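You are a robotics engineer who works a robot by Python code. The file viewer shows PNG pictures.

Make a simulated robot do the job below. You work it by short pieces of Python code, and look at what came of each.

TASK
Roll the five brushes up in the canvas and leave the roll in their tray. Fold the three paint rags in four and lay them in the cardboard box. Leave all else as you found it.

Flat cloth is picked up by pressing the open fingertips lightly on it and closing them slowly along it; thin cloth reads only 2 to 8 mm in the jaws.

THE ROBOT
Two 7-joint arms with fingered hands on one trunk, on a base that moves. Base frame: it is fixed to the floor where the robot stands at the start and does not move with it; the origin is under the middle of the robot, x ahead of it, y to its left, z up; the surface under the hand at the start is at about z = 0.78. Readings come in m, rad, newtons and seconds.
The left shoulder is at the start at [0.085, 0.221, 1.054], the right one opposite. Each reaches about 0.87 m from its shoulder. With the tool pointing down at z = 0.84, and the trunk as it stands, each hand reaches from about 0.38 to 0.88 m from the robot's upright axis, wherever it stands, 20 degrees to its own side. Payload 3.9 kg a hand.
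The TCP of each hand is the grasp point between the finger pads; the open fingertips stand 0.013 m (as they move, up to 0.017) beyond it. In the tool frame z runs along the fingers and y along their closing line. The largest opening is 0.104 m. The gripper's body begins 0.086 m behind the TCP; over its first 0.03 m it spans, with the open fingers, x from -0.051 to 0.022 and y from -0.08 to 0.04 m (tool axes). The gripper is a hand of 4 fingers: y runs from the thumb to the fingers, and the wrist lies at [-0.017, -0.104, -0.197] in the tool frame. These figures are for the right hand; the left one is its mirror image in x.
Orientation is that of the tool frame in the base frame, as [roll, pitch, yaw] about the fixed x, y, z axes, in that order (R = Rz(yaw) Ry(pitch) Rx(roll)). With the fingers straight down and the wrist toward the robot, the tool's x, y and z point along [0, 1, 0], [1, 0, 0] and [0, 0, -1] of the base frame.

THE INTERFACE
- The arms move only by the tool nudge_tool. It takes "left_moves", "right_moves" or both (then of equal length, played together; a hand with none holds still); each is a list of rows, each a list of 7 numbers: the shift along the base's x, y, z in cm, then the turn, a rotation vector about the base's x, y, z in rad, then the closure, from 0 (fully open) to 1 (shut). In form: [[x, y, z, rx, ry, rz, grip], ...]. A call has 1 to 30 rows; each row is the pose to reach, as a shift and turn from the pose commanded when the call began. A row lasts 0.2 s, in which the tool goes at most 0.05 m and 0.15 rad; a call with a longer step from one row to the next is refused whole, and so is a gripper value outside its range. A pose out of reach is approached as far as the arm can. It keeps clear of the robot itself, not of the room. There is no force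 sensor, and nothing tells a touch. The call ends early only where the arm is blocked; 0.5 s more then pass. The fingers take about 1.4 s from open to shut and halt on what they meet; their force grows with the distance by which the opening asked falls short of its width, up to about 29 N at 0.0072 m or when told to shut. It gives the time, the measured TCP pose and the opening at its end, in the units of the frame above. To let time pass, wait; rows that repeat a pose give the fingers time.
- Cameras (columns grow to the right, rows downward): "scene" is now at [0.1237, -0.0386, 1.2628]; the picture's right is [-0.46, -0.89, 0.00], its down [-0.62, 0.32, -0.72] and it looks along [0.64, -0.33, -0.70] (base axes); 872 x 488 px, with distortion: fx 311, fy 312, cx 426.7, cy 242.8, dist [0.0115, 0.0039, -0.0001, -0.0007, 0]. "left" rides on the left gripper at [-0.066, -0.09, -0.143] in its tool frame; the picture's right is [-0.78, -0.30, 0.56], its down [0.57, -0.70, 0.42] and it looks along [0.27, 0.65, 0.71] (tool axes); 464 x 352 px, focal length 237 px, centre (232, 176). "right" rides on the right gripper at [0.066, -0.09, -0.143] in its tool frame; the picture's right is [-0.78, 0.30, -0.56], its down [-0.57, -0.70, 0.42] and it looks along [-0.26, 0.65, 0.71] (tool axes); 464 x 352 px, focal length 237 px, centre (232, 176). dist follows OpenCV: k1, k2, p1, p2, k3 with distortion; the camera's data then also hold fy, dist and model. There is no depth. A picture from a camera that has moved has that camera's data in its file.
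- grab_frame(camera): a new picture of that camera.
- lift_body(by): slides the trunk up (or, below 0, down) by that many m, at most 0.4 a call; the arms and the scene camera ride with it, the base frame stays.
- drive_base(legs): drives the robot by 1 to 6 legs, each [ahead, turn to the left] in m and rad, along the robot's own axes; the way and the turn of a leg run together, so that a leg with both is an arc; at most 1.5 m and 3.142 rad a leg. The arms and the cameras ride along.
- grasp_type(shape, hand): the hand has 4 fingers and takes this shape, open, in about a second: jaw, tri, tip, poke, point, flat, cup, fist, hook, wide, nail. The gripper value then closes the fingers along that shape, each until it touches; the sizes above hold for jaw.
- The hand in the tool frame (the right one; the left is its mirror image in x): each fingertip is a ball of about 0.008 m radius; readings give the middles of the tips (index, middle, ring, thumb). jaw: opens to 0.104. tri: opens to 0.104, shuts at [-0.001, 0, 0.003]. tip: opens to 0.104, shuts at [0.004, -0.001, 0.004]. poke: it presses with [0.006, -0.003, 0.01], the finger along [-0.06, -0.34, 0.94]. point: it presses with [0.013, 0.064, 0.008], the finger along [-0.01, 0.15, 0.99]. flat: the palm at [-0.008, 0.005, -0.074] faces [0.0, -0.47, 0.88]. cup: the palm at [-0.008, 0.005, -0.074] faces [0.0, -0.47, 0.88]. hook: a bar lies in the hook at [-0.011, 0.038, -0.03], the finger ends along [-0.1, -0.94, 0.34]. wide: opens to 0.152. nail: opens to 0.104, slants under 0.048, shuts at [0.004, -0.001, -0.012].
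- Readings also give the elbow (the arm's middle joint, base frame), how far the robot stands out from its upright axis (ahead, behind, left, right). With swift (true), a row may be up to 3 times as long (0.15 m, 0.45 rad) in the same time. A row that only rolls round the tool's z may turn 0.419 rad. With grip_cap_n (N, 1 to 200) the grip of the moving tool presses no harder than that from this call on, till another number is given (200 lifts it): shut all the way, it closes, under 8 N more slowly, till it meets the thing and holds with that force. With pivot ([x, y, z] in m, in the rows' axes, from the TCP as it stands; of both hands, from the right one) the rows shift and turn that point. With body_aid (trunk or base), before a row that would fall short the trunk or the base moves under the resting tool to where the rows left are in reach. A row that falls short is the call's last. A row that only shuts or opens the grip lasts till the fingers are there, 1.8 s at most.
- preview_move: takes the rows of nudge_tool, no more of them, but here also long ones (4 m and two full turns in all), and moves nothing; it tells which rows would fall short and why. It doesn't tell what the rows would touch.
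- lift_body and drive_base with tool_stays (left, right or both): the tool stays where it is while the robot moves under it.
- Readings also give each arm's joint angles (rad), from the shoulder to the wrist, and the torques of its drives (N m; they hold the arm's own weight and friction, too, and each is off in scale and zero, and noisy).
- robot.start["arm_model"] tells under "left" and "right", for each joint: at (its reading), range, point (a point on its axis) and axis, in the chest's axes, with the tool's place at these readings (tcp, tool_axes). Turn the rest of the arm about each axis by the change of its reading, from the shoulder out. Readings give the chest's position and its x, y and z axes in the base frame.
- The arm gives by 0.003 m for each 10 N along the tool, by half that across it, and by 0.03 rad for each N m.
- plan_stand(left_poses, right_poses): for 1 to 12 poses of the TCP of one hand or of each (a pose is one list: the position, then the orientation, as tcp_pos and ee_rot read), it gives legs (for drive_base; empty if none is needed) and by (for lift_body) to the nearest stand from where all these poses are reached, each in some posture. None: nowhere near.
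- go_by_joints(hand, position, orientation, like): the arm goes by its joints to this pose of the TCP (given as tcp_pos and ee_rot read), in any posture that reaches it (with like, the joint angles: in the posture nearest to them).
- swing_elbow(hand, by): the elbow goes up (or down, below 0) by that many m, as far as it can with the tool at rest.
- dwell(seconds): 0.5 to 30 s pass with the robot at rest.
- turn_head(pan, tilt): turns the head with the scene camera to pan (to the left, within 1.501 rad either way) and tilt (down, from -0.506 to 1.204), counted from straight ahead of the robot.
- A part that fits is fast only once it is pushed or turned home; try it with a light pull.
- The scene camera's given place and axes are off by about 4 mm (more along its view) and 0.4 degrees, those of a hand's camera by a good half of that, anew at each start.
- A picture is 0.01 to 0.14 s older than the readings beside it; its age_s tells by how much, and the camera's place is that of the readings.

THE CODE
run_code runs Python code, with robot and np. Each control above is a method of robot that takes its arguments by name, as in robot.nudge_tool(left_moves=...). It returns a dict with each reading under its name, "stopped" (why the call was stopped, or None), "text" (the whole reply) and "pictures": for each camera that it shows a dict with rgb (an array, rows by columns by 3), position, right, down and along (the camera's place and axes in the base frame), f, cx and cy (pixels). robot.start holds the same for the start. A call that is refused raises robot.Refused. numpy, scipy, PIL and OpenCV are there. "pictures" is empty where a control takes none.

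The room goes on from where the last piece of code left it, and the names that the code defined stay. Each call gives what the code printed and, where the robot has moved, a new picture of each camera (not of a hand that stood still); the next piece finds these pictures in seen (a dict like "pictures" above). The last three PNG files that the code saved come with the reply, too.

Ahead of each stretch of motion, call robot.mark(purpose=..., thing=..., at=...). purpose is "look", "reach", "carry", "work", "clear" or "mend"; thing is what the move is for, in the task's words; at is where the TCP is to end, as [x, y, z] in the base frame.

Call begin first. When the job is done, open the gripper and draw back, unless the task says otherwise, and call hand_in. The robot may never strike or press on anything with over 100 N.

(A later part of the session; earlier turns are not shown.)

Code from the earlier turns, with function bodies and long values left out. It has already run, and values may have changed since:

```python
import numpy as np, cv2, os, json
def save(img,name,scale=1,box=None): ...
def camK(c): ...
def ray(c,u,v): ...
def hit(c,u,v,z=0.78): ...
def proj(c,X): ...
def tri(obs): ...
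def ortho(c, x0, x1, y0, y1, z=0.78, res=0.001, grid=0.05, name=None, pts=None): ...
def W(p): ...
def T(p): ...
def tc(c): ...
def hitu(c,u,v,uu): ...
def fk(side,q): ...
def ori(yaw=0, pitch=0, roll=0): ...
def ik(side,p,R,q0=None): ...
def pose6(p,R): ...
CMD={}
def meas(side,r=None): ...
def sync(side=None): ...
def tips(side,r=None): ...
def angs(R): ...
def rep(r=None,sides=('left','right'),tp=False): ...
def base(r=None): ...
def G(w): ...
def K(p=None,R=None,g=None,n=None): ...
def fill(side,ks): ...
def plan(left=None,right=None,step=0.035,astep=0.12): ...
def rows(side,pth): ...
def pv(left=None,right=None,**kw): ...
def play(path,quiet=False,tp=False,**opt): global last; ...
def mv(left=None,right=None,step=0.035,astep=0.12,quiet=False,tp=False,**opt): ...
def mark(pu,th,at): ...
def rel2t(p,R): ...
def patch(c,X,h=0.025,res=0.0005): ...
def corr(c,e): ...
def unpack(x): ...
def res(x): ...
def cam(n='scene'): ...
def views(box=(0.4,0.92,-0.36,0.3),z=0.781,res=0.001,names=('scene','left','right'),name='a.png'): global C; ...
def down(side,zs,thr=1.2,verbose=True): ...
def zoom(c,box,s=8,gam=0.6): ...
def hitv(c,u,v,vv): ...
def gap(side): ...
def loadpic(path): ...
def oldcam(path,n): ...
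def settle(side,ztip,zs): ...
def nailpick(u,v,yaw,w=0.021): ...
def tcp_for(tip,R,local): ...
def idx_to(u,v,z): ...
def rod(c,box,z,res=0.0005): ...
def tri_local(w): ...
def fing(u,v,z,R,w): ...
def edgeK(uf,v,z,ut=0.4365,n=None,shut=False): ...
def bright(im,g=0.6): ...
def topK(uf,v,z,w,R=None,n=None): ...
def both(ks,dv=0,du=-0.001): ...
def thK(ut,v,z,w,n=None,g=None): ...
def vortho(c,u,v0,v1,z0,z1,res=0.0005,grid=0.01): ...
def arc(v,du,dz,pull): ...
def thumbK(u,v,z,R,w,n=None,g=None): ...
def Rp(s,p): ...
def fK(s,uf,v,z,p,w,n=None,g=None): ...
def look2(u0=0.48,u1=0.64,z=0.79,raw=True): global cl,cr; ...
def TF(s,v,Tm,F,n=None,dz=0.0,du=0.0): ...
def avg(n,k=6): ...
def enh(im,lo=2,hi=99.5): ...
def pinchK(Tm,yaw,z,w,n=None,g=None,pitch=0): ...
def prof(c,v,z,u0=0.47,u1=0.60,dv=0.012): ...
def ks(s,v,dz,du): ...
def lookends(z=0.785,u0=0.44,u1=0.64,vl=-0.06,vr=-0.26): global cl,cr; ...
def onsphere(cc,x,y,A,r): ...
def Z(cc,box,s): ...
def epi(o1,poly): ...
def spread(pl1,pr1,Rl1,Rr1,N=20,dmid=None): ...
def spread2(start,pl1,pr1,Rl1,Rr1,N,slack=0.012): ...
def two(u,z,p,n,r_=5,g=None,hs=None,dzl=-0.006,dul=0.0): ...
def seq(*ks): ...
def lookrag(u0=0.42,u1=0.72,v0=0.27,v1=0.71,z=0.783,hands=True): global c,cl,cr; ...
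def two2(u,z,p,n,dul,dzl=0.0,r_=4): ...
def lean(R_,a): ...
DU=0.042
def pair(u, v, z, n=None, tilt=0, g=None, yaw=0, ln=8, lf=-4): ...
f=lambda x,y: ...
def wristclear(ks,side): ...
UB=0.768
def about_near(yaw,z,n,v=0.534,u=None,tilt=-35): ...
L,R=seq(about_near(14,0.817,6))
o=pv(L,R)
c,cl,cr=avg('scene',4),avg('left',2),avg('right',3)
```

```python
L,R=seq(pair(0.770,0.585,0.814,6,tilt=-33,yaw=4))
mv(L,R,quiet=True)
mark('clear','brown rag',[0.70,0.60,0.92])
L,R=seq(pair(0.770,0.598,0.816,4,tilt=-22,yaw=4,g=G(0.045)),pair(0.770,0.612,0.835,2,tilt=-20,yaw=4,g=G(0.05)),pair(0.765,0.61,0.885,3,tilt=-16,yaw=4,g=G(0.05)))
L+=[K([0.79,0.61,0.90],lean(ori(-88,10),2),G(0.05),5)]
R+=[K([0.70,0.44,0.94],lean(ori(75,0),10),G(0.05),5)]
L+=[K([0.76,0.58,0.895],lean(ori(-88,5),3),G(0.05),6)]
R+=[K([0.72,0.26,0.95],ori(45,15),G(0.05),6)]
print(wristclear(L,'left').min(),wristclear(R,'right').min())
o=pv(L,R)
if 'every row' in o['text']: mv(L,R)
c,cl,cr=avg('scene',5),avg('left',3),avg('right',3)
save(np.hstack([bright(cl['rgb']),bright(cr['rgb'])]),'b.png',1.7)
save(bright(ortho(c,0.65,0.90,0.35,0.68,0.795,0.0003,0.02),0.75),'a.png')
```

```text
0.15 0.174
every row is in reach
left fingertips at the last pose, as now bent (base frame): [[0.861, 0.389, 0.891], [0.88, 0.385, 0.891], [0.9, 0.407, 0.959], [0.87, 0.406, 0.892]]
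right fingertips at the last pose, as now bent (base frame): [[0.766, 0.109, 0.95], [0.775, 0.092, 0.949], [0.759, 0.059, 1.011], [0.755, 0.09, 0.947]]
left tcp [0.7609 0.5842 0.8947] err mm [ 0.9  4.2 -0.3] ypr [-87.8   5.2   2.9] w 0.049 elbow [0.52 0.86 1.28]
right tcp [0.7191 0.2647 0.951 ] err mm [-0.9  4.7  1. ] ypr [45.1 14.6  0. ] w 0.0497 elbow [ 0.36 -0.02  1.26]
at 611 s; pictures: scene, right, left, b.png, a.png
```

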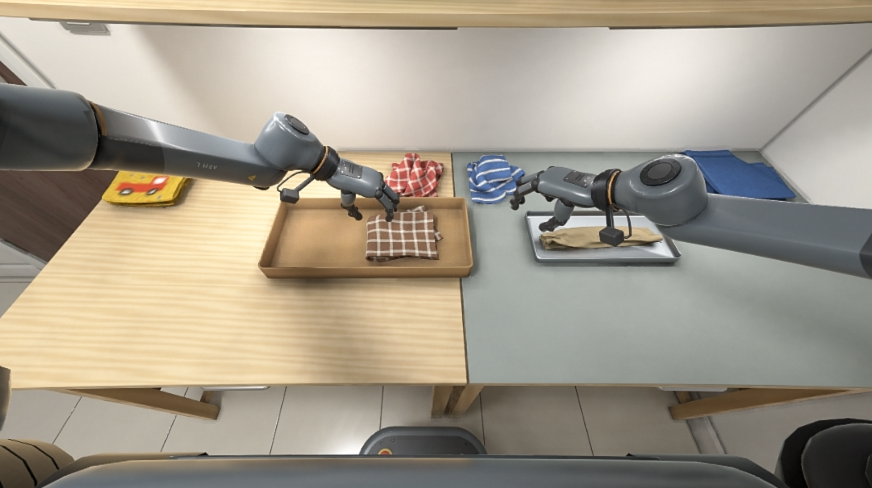

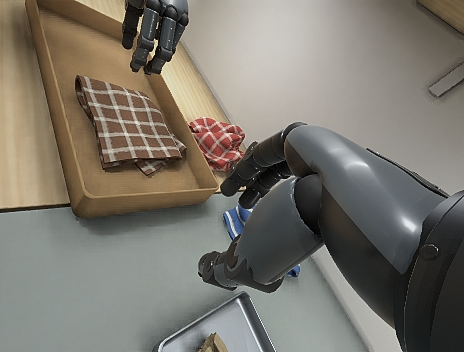

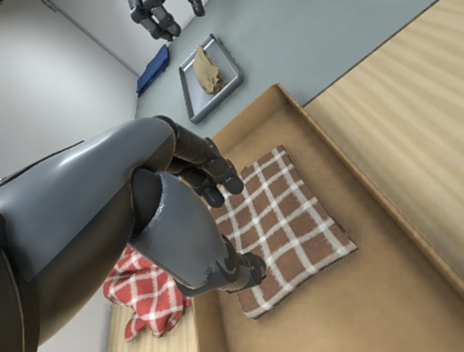

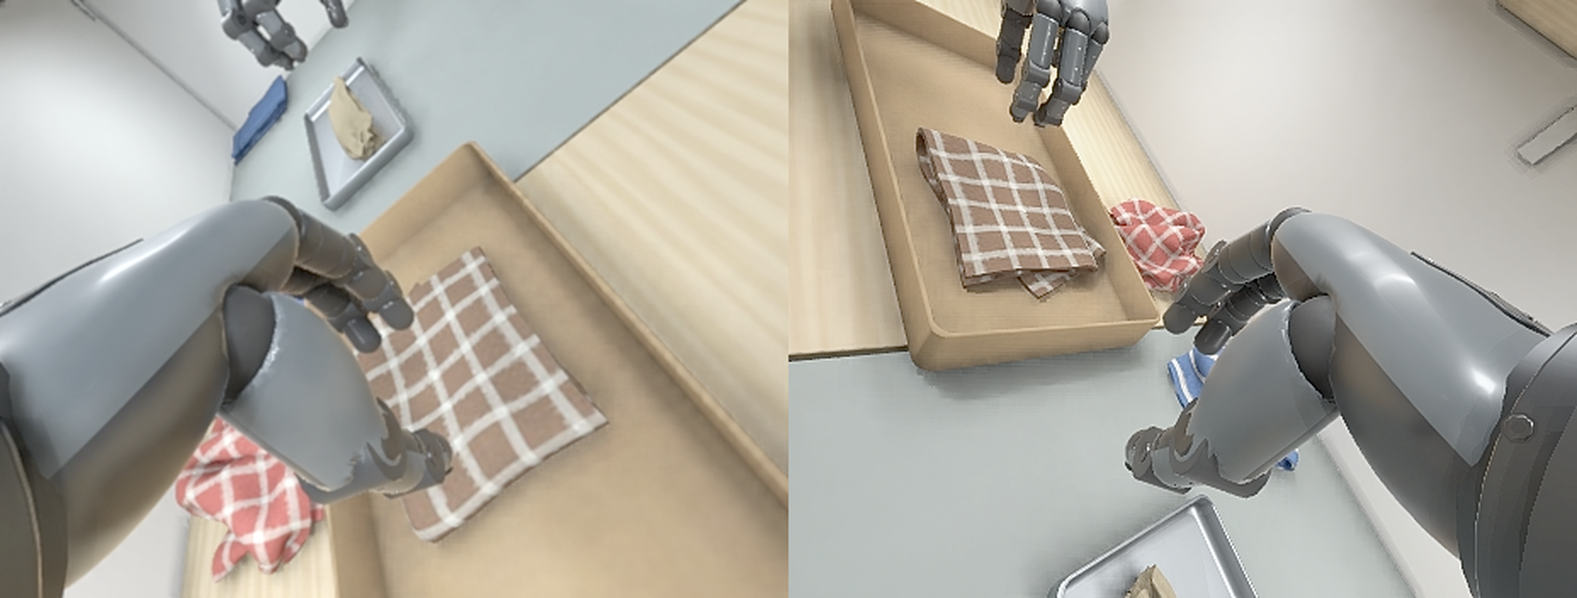

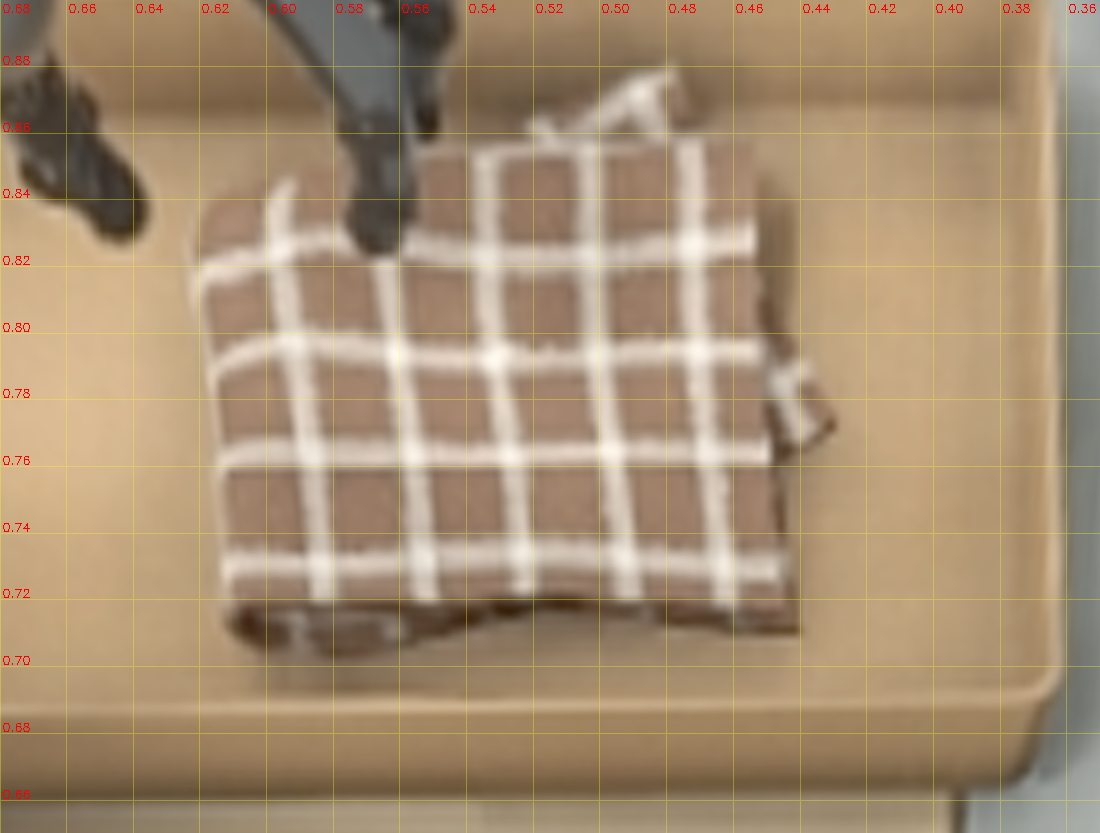

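```python
c,cl,cr=avg('scene',8),avg('left',5),avg('right',8)
save(zoom(cr,(60,60,200,190),8,0.6),'b.png');save(zoom(cl,(200,130,370,330),5,0.6),'a.png');save(zoom(c,(355,195,455,275),12,0.65),'s.png')
```

```text
at 611 s; pictures: b.png, a.png, s.png
```

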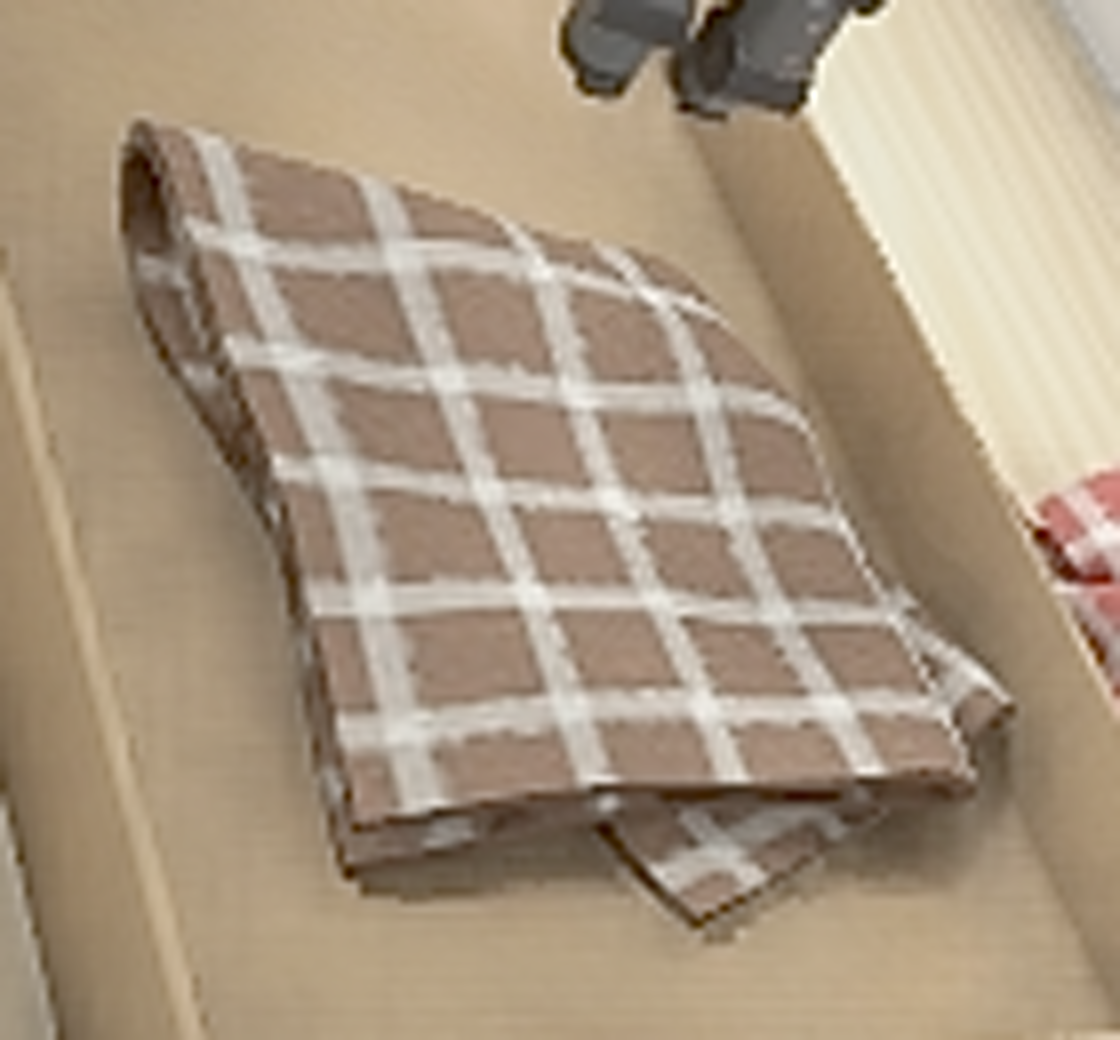

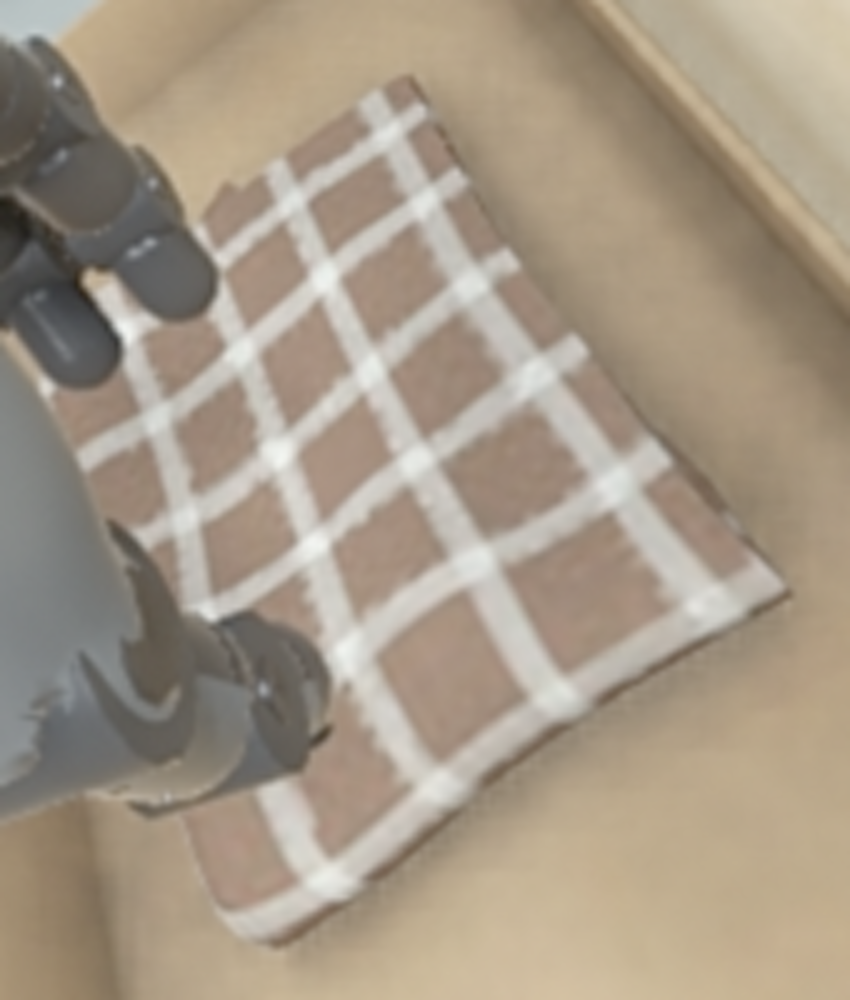

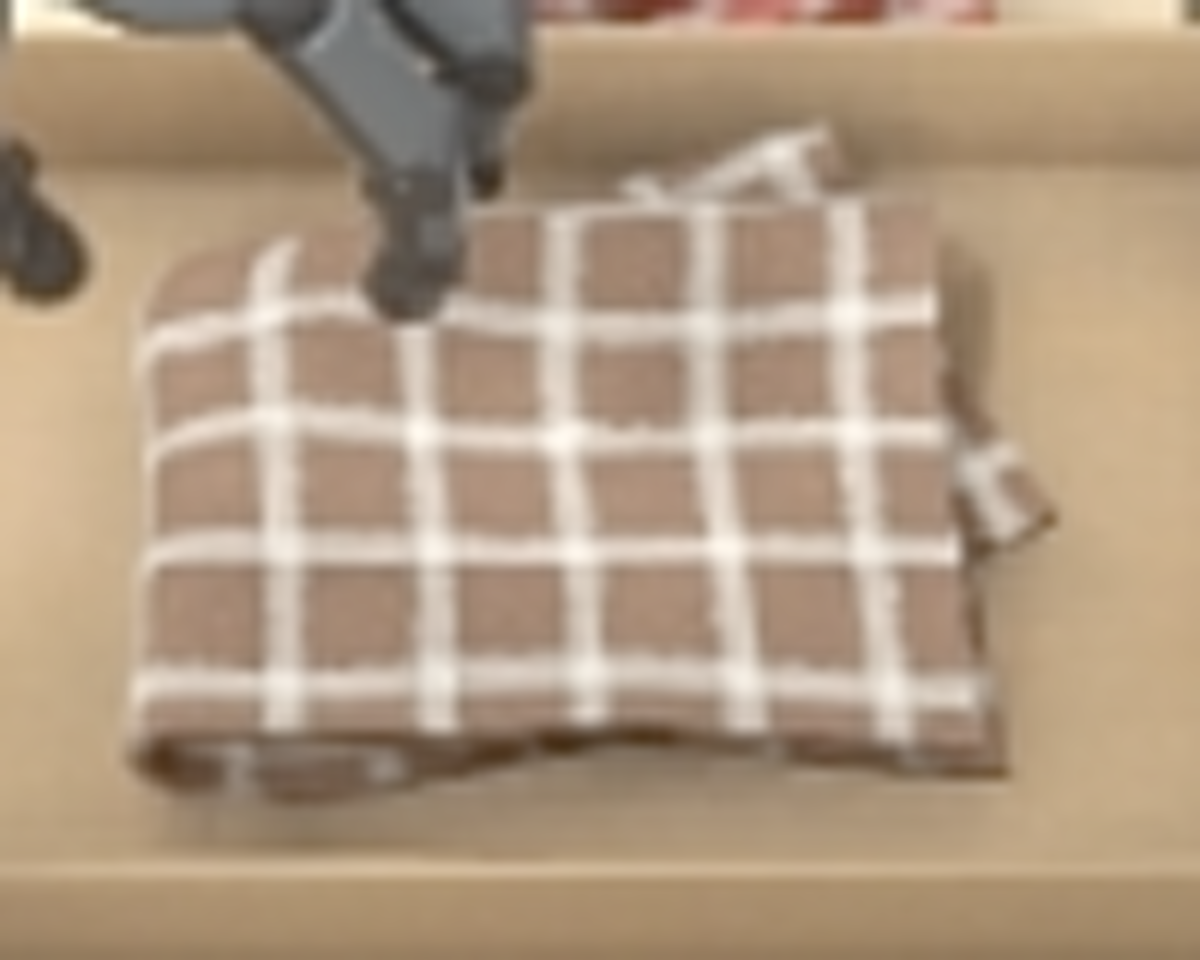

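```python
mark('mend','brown rag',[0.727,0.495,0.796])
Rg=ori(-90,0)
L=[K([0.73,0.49,0.845],Rg,G(0.034),4),K([0.727,0.4775,0.808],Rg,G(0.034),3),K([0.727,0.4775,0.7955],Rg,G(0.034),2),K([0.727,0.492,0.7955],Rg,1.0,9),K(n=1)]
o=pv(L)
if 'every row' in o['text']:
    mv(L,tp=True);print(gap('left'))
    mv([K([0.727,0.50,0.83],ori(-90,-5),None,3),K([0.727,0.53,0.88],ori(-90,-15),None,4)]);print(gap('left'))
c,cl,cr=avg('scene',3),avg('left',2),avg('right',3)
save(zoom(cr,(50,20,220,200),6,0.6),'b.png');save(zoom(c,(350,180,480,280),9,0.65),'s.png')
```

```text
every row is in reach
left fingertips at the last pose, as now bent (base frame): [[0.803, 0.293, 0.79], [0.823, 0.288, 0.79], [0.85, 0.323, 0.848], [0.827, 0.355, 0.792]]
left tcp [0.728  0.491  0.8016] err mm [ 1.  -1.   6.1] ypr [-89.9   0.5   0.2] w 0.0083 elbow [0.56 0.78 1.22]
   tips [[0.72, 0.4785, 0.7972], [0.7397, 0.4786, 0.7987], [0.7576, 0.4965, 0.8653], [0.7271, 0.4972, 0.8015]] 
   q [1.508, 0.688, -2.211, 1.393, -0.007, 0.457, 1.293] tau [9.56, 6.57, -0.02, -1.85, -0.58, -0.37, 0.14]
[ 0.0026  0.0026 -0.0147]
left tcp [0.7273 0.5336 0.8792] err mm [ 0.3  3.6 -0.8] ypr [-89.9 -15.   -0.1] w 0.0076 elbow [0.55 0.76 1.32]
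[ 0.0007 -0.0004 -0.0149]
at 617 s; pictures: scene, left, b.png, s.png
```

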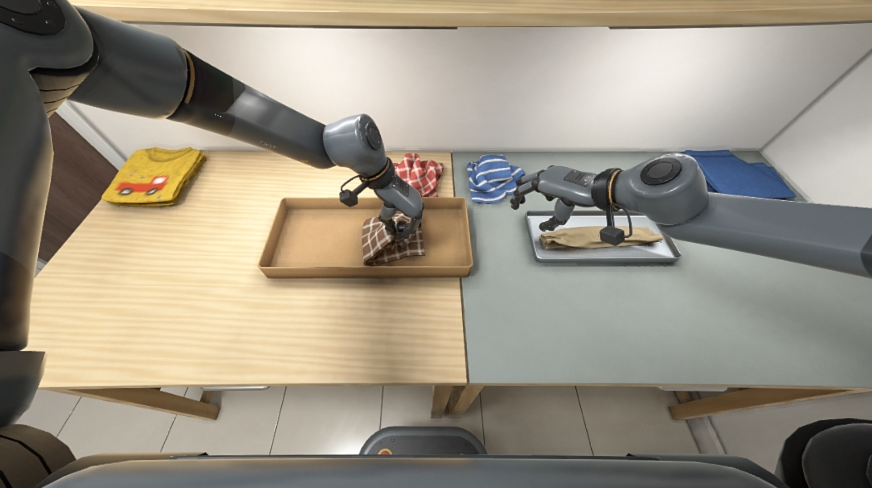

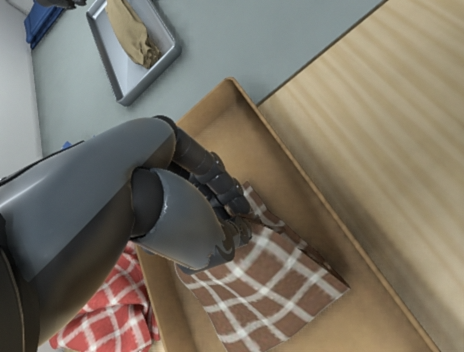

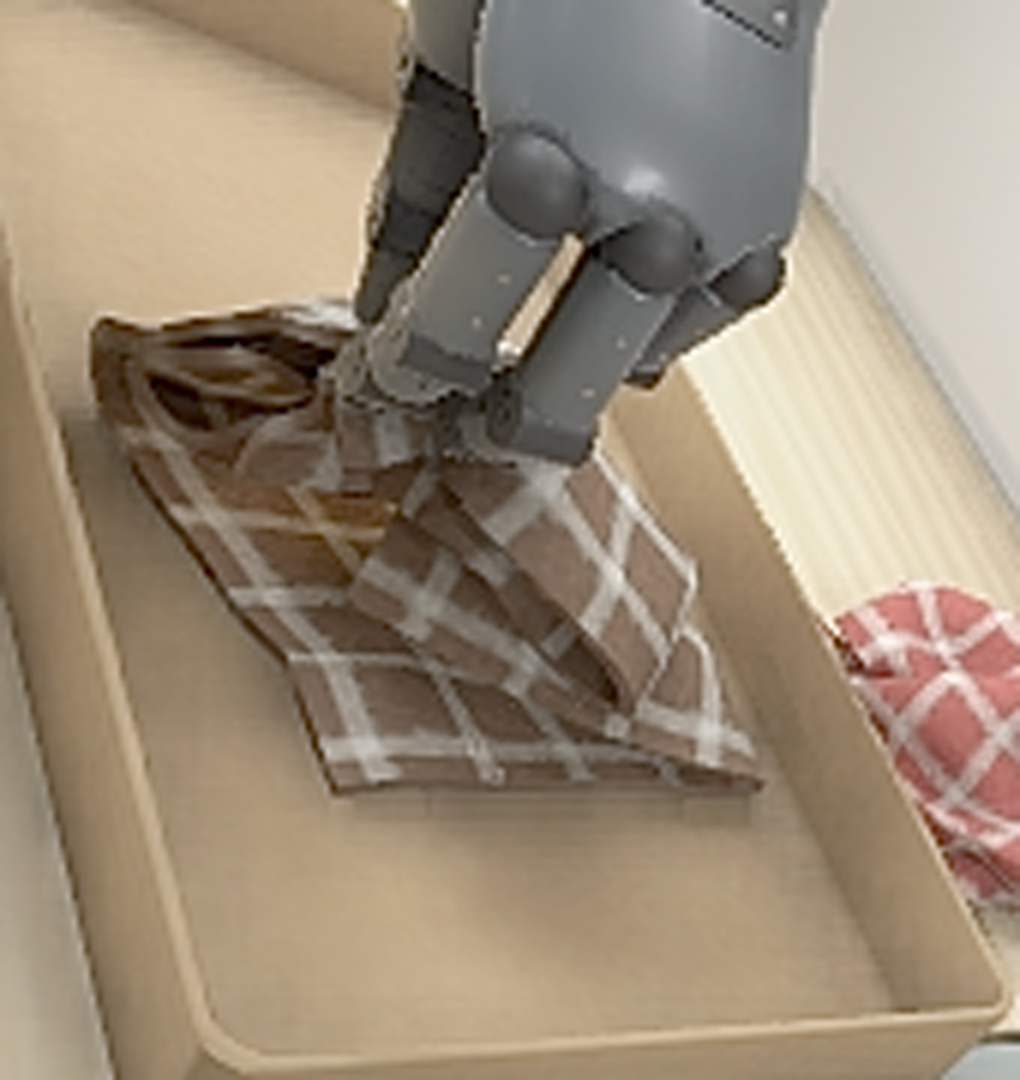

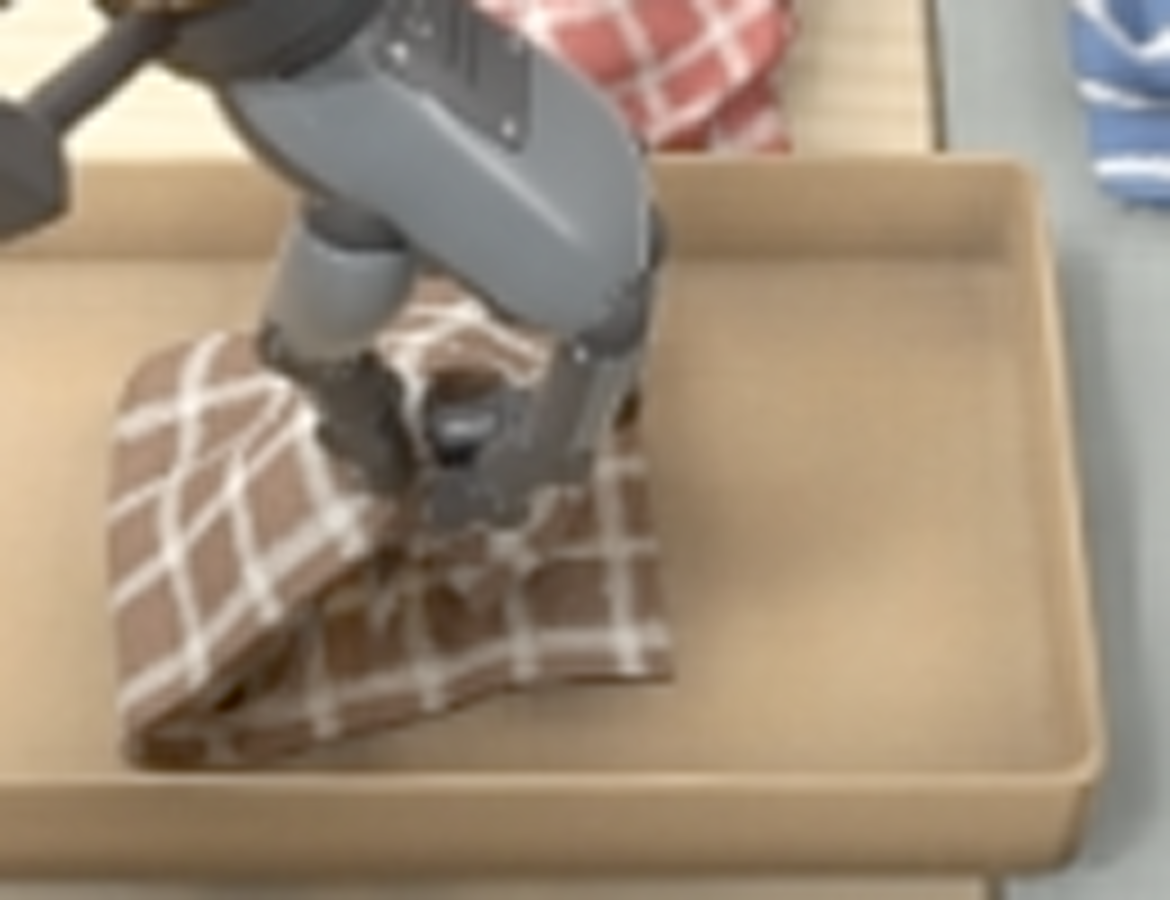

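```python
zr=Z(cr,(50,20),6);zs=Z(c,(350,180),9)
print('bot near',tri([zr(335,790),zs(672,678)]))
for z in(0.787,0.795,0.805): print(z,'bot far',hit(*zr(765,785),z).round(3),'top far',hit(*zr(630,735),z+0.01).round(3),'crease near',hit(*zr(100,400),z).round(3))
print('up corner',tri([zr(340,490),zs(425,537)]),'low corner',tri([zr(348,600),zs(468,597)]))
print(hit(*zs(130,760),0.79),hit(*zs(110,430),0.80))
save(zoom(cl,(160,150,380,352),5,0.6),'a.png')
```

```text
bot near (array([0.7287, 0.4734, 0.7845]), [0.0004685182729858697, 0.0004685182729857621])
0.787 bot far [0.865 0.488 0.787] top far [0.813 0.493 0.797] crease near [0.698 0.605 0.787]
0.795 bot far [0.857 0.48  0.795] top far [0.806 0.485 0.805] crease near [0.695 0.594 0.795]
0.805 bot far [0.847 0.471 0.805] top far [0.797 0.475 0.815] crease near [0.691 0.581 0.805]
up corner (array([0.7342, 0.5359, 0.8315]), [0.004590482922044917, 0.004590482922044781]) low corner (array([0.7407, 0.5274, 0.8012]), [0.0013871204168848378, 0.0013871204168846225])
[0.6982 0.6136 0.79  ] [0.7988 0.6297 0.8   ]
at 617 s; pictures: a.png
```

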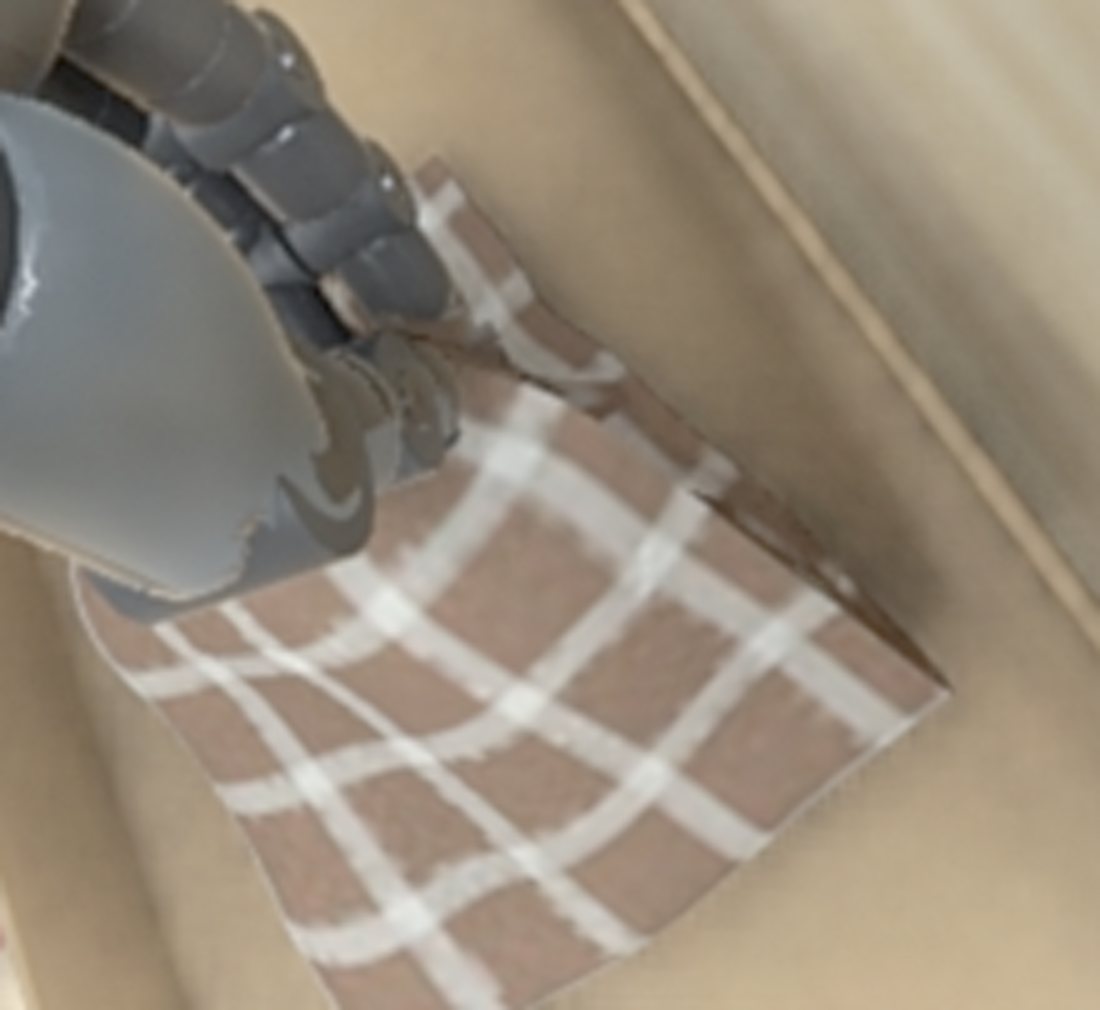

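```python
import inspect
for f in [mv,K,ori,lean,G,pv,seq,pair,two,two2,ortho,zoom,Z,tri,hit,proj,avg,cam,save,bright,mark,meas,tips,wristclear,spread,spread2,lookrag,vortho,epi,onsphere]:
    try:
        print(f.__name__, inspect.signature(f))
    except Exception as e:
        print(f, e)
print(CMD)
c=avg('scene',4)
print(type(c), c.keys() if isinstance(c,dict) else None)
```

```text
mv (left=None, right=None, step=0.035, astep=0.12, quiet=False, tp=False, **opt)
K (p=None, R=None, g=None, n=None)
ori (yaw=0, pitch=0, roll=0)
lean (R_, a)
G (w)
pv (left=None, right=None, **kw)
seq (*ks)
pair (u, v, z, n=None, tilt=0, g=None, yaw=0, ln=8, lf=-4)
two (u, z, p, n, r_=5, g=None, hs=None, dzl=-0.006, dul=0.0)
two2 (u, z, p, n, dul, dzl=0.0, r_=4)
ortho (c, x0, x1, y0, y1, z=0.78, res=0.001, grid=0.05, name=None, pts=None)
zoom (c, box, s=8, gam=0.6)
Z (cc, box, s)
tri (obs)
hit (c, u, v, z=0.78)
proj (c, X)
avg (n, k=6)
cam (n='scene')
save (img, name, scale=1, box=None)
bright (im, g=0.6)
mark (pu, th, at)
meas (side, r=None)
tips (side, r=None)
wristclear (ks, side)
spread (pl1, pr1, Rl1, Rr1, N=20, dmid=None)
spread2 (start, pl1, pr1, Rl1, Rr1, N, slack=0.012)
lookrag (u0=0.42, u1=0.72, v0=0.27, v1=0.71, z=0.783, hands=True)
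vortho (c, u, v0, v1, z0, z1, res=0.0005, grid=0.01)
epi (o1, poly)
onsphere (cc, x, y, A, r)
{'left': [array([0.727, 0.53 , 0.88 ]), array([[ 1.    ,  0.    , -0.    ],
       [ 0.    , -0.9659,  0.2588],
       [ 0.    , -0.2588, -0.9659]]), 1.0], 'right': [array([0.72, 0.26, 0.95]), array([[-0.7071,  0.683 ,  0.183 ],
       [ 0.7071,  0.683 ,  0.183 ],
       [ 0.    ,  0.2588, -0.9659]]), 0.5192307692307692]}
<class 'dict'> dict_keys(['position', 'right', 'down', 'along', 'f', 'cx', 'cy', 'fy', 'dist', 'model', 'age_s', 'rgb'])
at 618 s; pictures: none, as the robot has not moved
```

```python
cs=avg('scene',6); cl=avg('left',6); cr=avg('right',6)
print(cs['position'])
import PIL.Image as I
def sv(im,name):
    I.fromarray(np.clip(im,0,255).astype(np.uint8)).save(name)
sv(cs['rgb'],'s.png')
o=ortho(cs,0.62,1.12,0.15,0.9,z=0.785,res=0.0008,grid=0.05)
print(type(o))
try:
    save(o,'o.png')
except Exception as e: print(e)
sv(np.hstack([np.array(I.fromarray(np.clip(cl['rgb'],0,255).astype(np.uint8)).resize((928,704))),np.array(I.fromarray(np.clip(cr['rgb'],0,255).astype(np.uint8)).resize((928,704)))]),'h.png')
```

```text
[0.3172 0.4687 1.4111]
<class 'numpy.ndarray'>
at 618 s; pictures: s.png, o.png, h.png
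```

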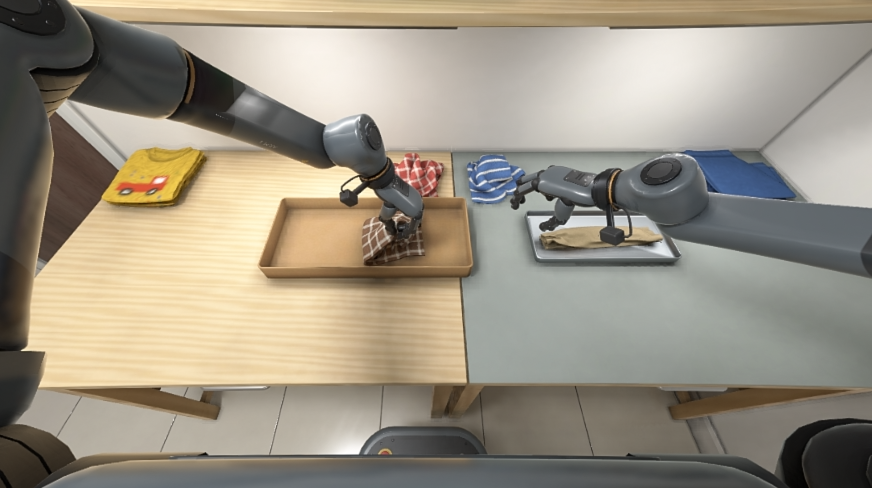

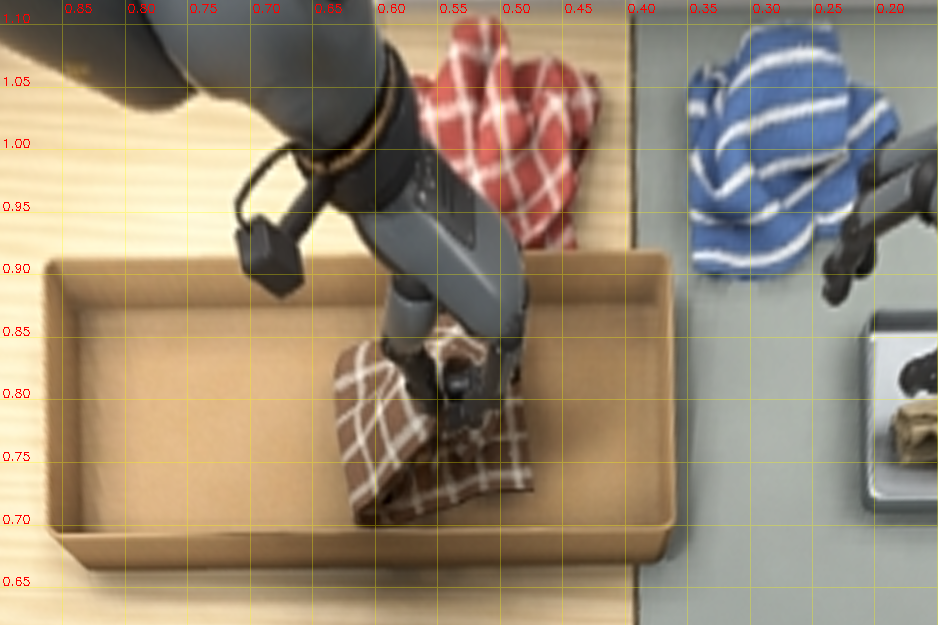

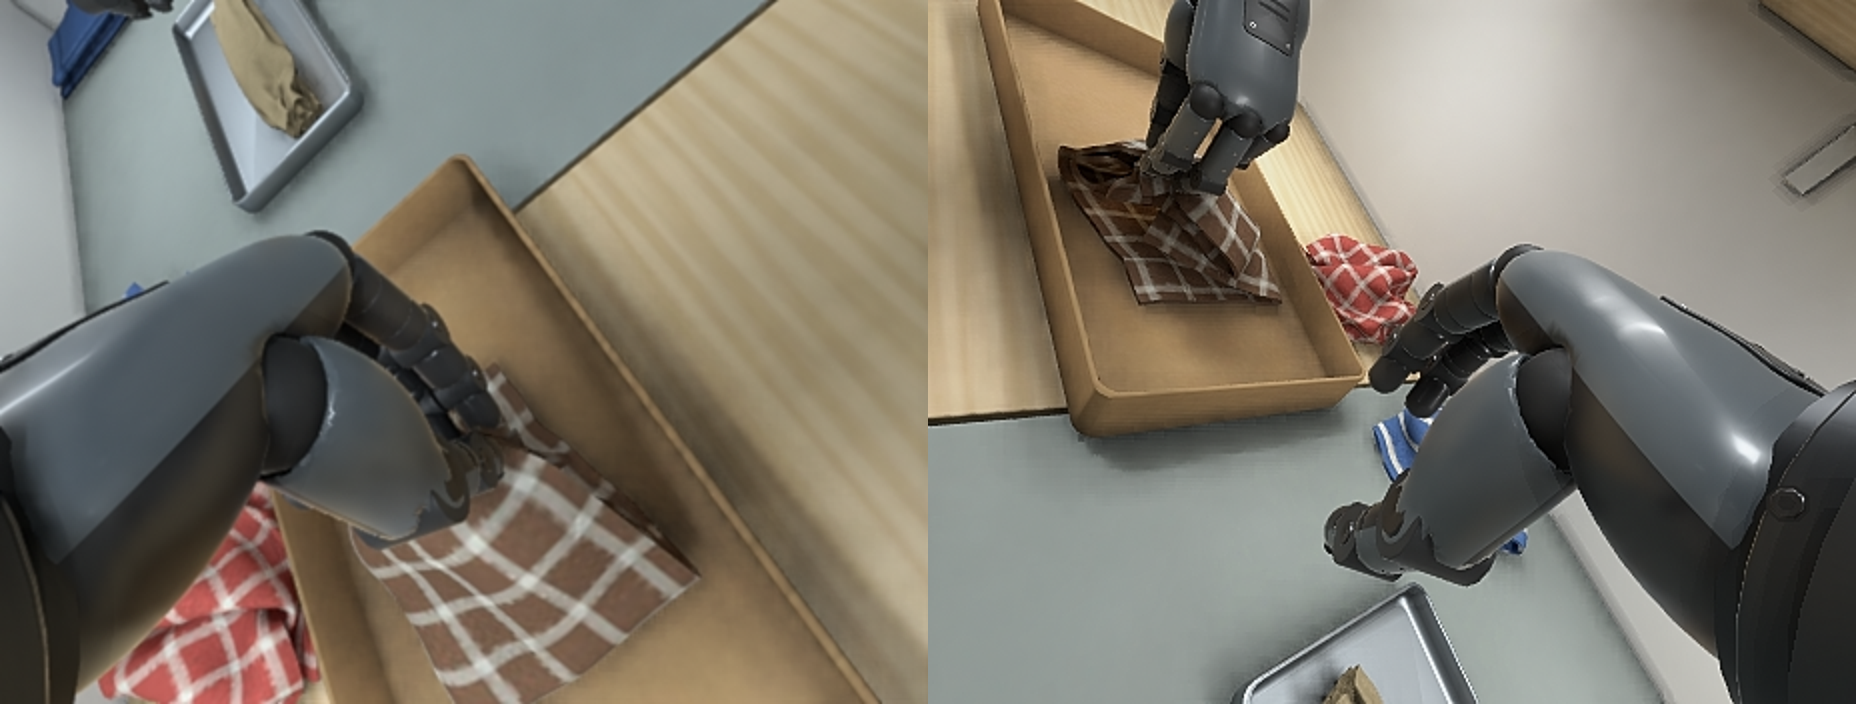

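```python
z1=zoom(cr,(50,50,200,170),7,0.55); save(z1,'z1.png')
z2=zoom(cs,(345,190,440,280),10,0.55); save(z2,'z2.png')
print(meas('left'), tips('left'))
```

```text
(array([0.7273, 0.5336, 0.8792]), array([[ 1.    ,  0.0011, -0.0013],
       [ 0.0014, -0.9657,  0.2596],
       [-0.001 , -0.2596, -0.9657]])) [[0.719  0.524  0.8734]
 [0.7388 0.5252 0.8736]
 [0.7571 0.5218 0.942 ]
 [0.7262 0.5397 0.8797]]
at 618 s; pictures: z1.png, z2.png
```

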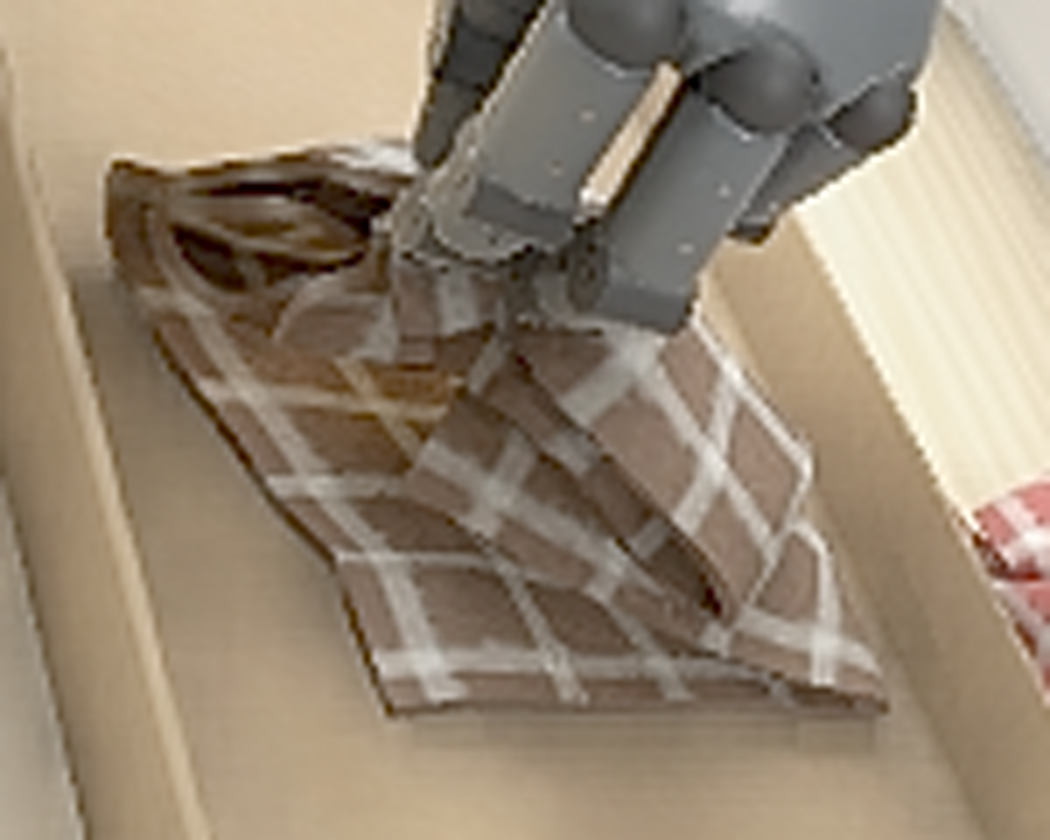

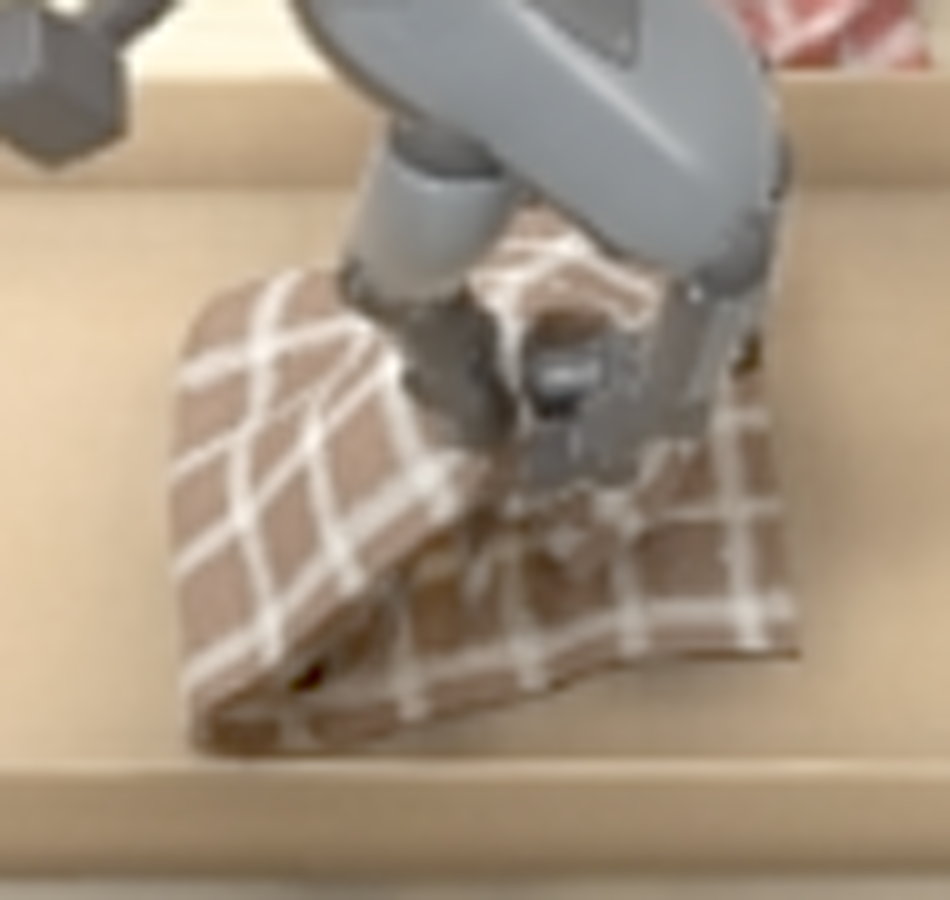

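```python
ks=[K([0.733,0.515,0.885],ori(-90,8),None,4),K([0.74,0.497,0.88],ori(-90,32),None,4)]
o=pv(left=ks); print(o['text'][:300]); print(wristclear(ks,'left'))
if 'every row' in o['text']:
    mark('mend','brown rag',[0.745,0.52,0.805])
    mv(left=ks)
    cs=avg('scene',5); cl=avg('left',5); cr=avg('right',5)
    z1=zoom(cr,(50,50,200,170),7,0.55); save(z1,'z1.png')
    z2=zoom(cs,(345,190,450,280),9,0.55); save(z2,'z2.png')
```

```text
every row is in reach
left fingertips at the last pose, as now bent (base frame): [[0.823, 0.316, 0.882], [0.842, 0.312, 0.882], [0.871, 0.355, 0.931], [0.833, 0.329, 0.875]]
every row is in reach
left fingertips at the last pose, as now bent (base frame): [[0.823, 0.316, 0.882], [0.842, 0.312, 0.882], [0.871, 0.355, 0.931], [0.833, 0.329, 0.875]]
[0.159 0.164 0.17  0.179 0.192 0.207 0.224 0.243]
left tcp [0.7401 0.5019 0.8786] err mm [ 0.1  4.9 -1.4] ypr [-89.9  32.1   0.2] w 0.0058 elbow [0.51 0.87 1.16]
at 620 s; pictures: scene, left, z1.png, z2.png
```

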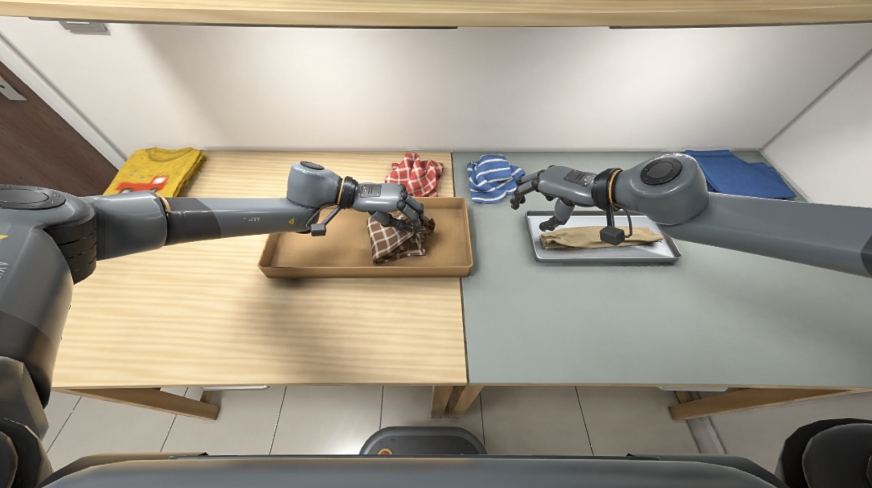

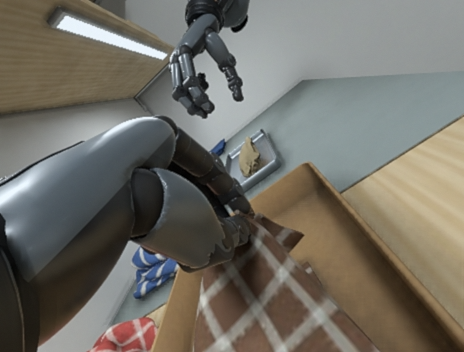

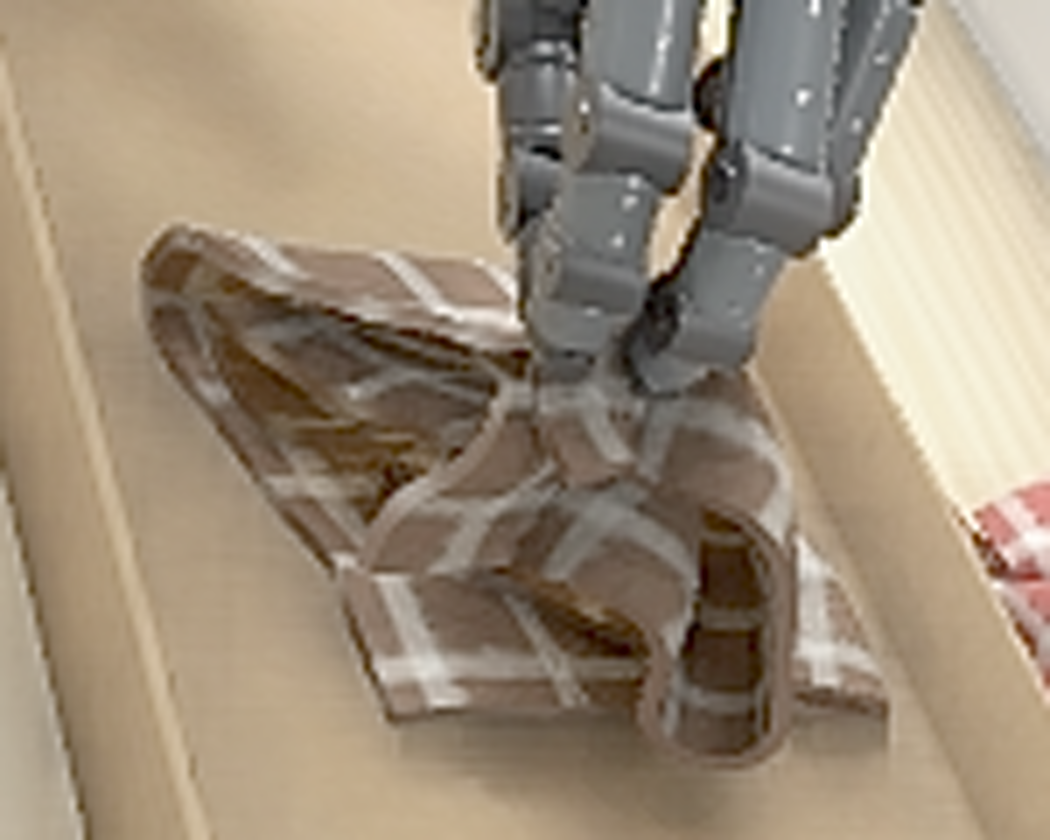

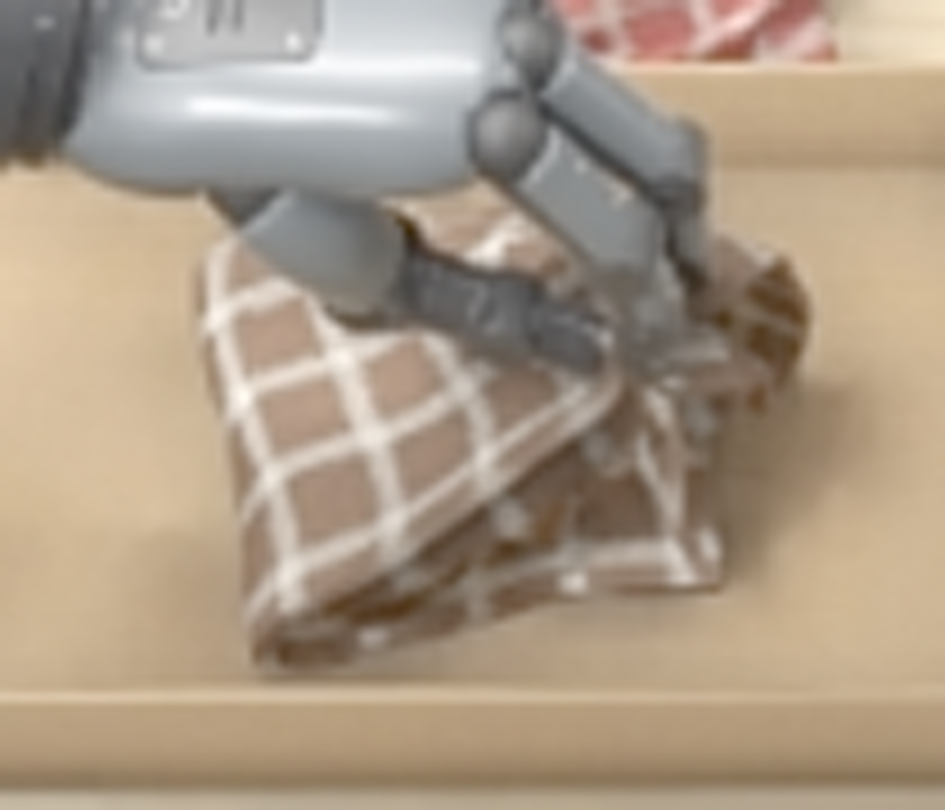

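```python
a=Z(cr,(50,50),7); b=Z(cs,(345,190),9)
for n,p,q in [('loop',(720,762),(805,325)),('inner',(365,572),(700,565)),('outer',(590,482),(730,355)),('lowcorner',(390,714),(720,585)),('crease',(150,260),(255,650))]:
    print(n,tri([a(*p),b(*q)]))
save(zoom(cl,(170,170,340,352),5,0.55),'z3.png')
```

```text
loop (array([0.7944, 0.4499, 0.8059]), [0.0049848577942293165, 0.004984857794229251])
inner (array([0.713 , 0.4778, 0.8202]), [0.0011455921071529369, 0.0011455921071530984])
outer (array([0.7433, 0.4703, 0.8621]), [0.002254667895817991, 0.0022546678958178597])
lowcorner (array([0.7287, 0.4728, 0.785 ]), [5.1860945867670905e-05, 5.186094586775211e-05])
crease (array([0.7   , 0.5921, 0.7978]), [0.00036712742710398003, 0.0003671274271040169])
at 620 s; pictures: z3.png
```

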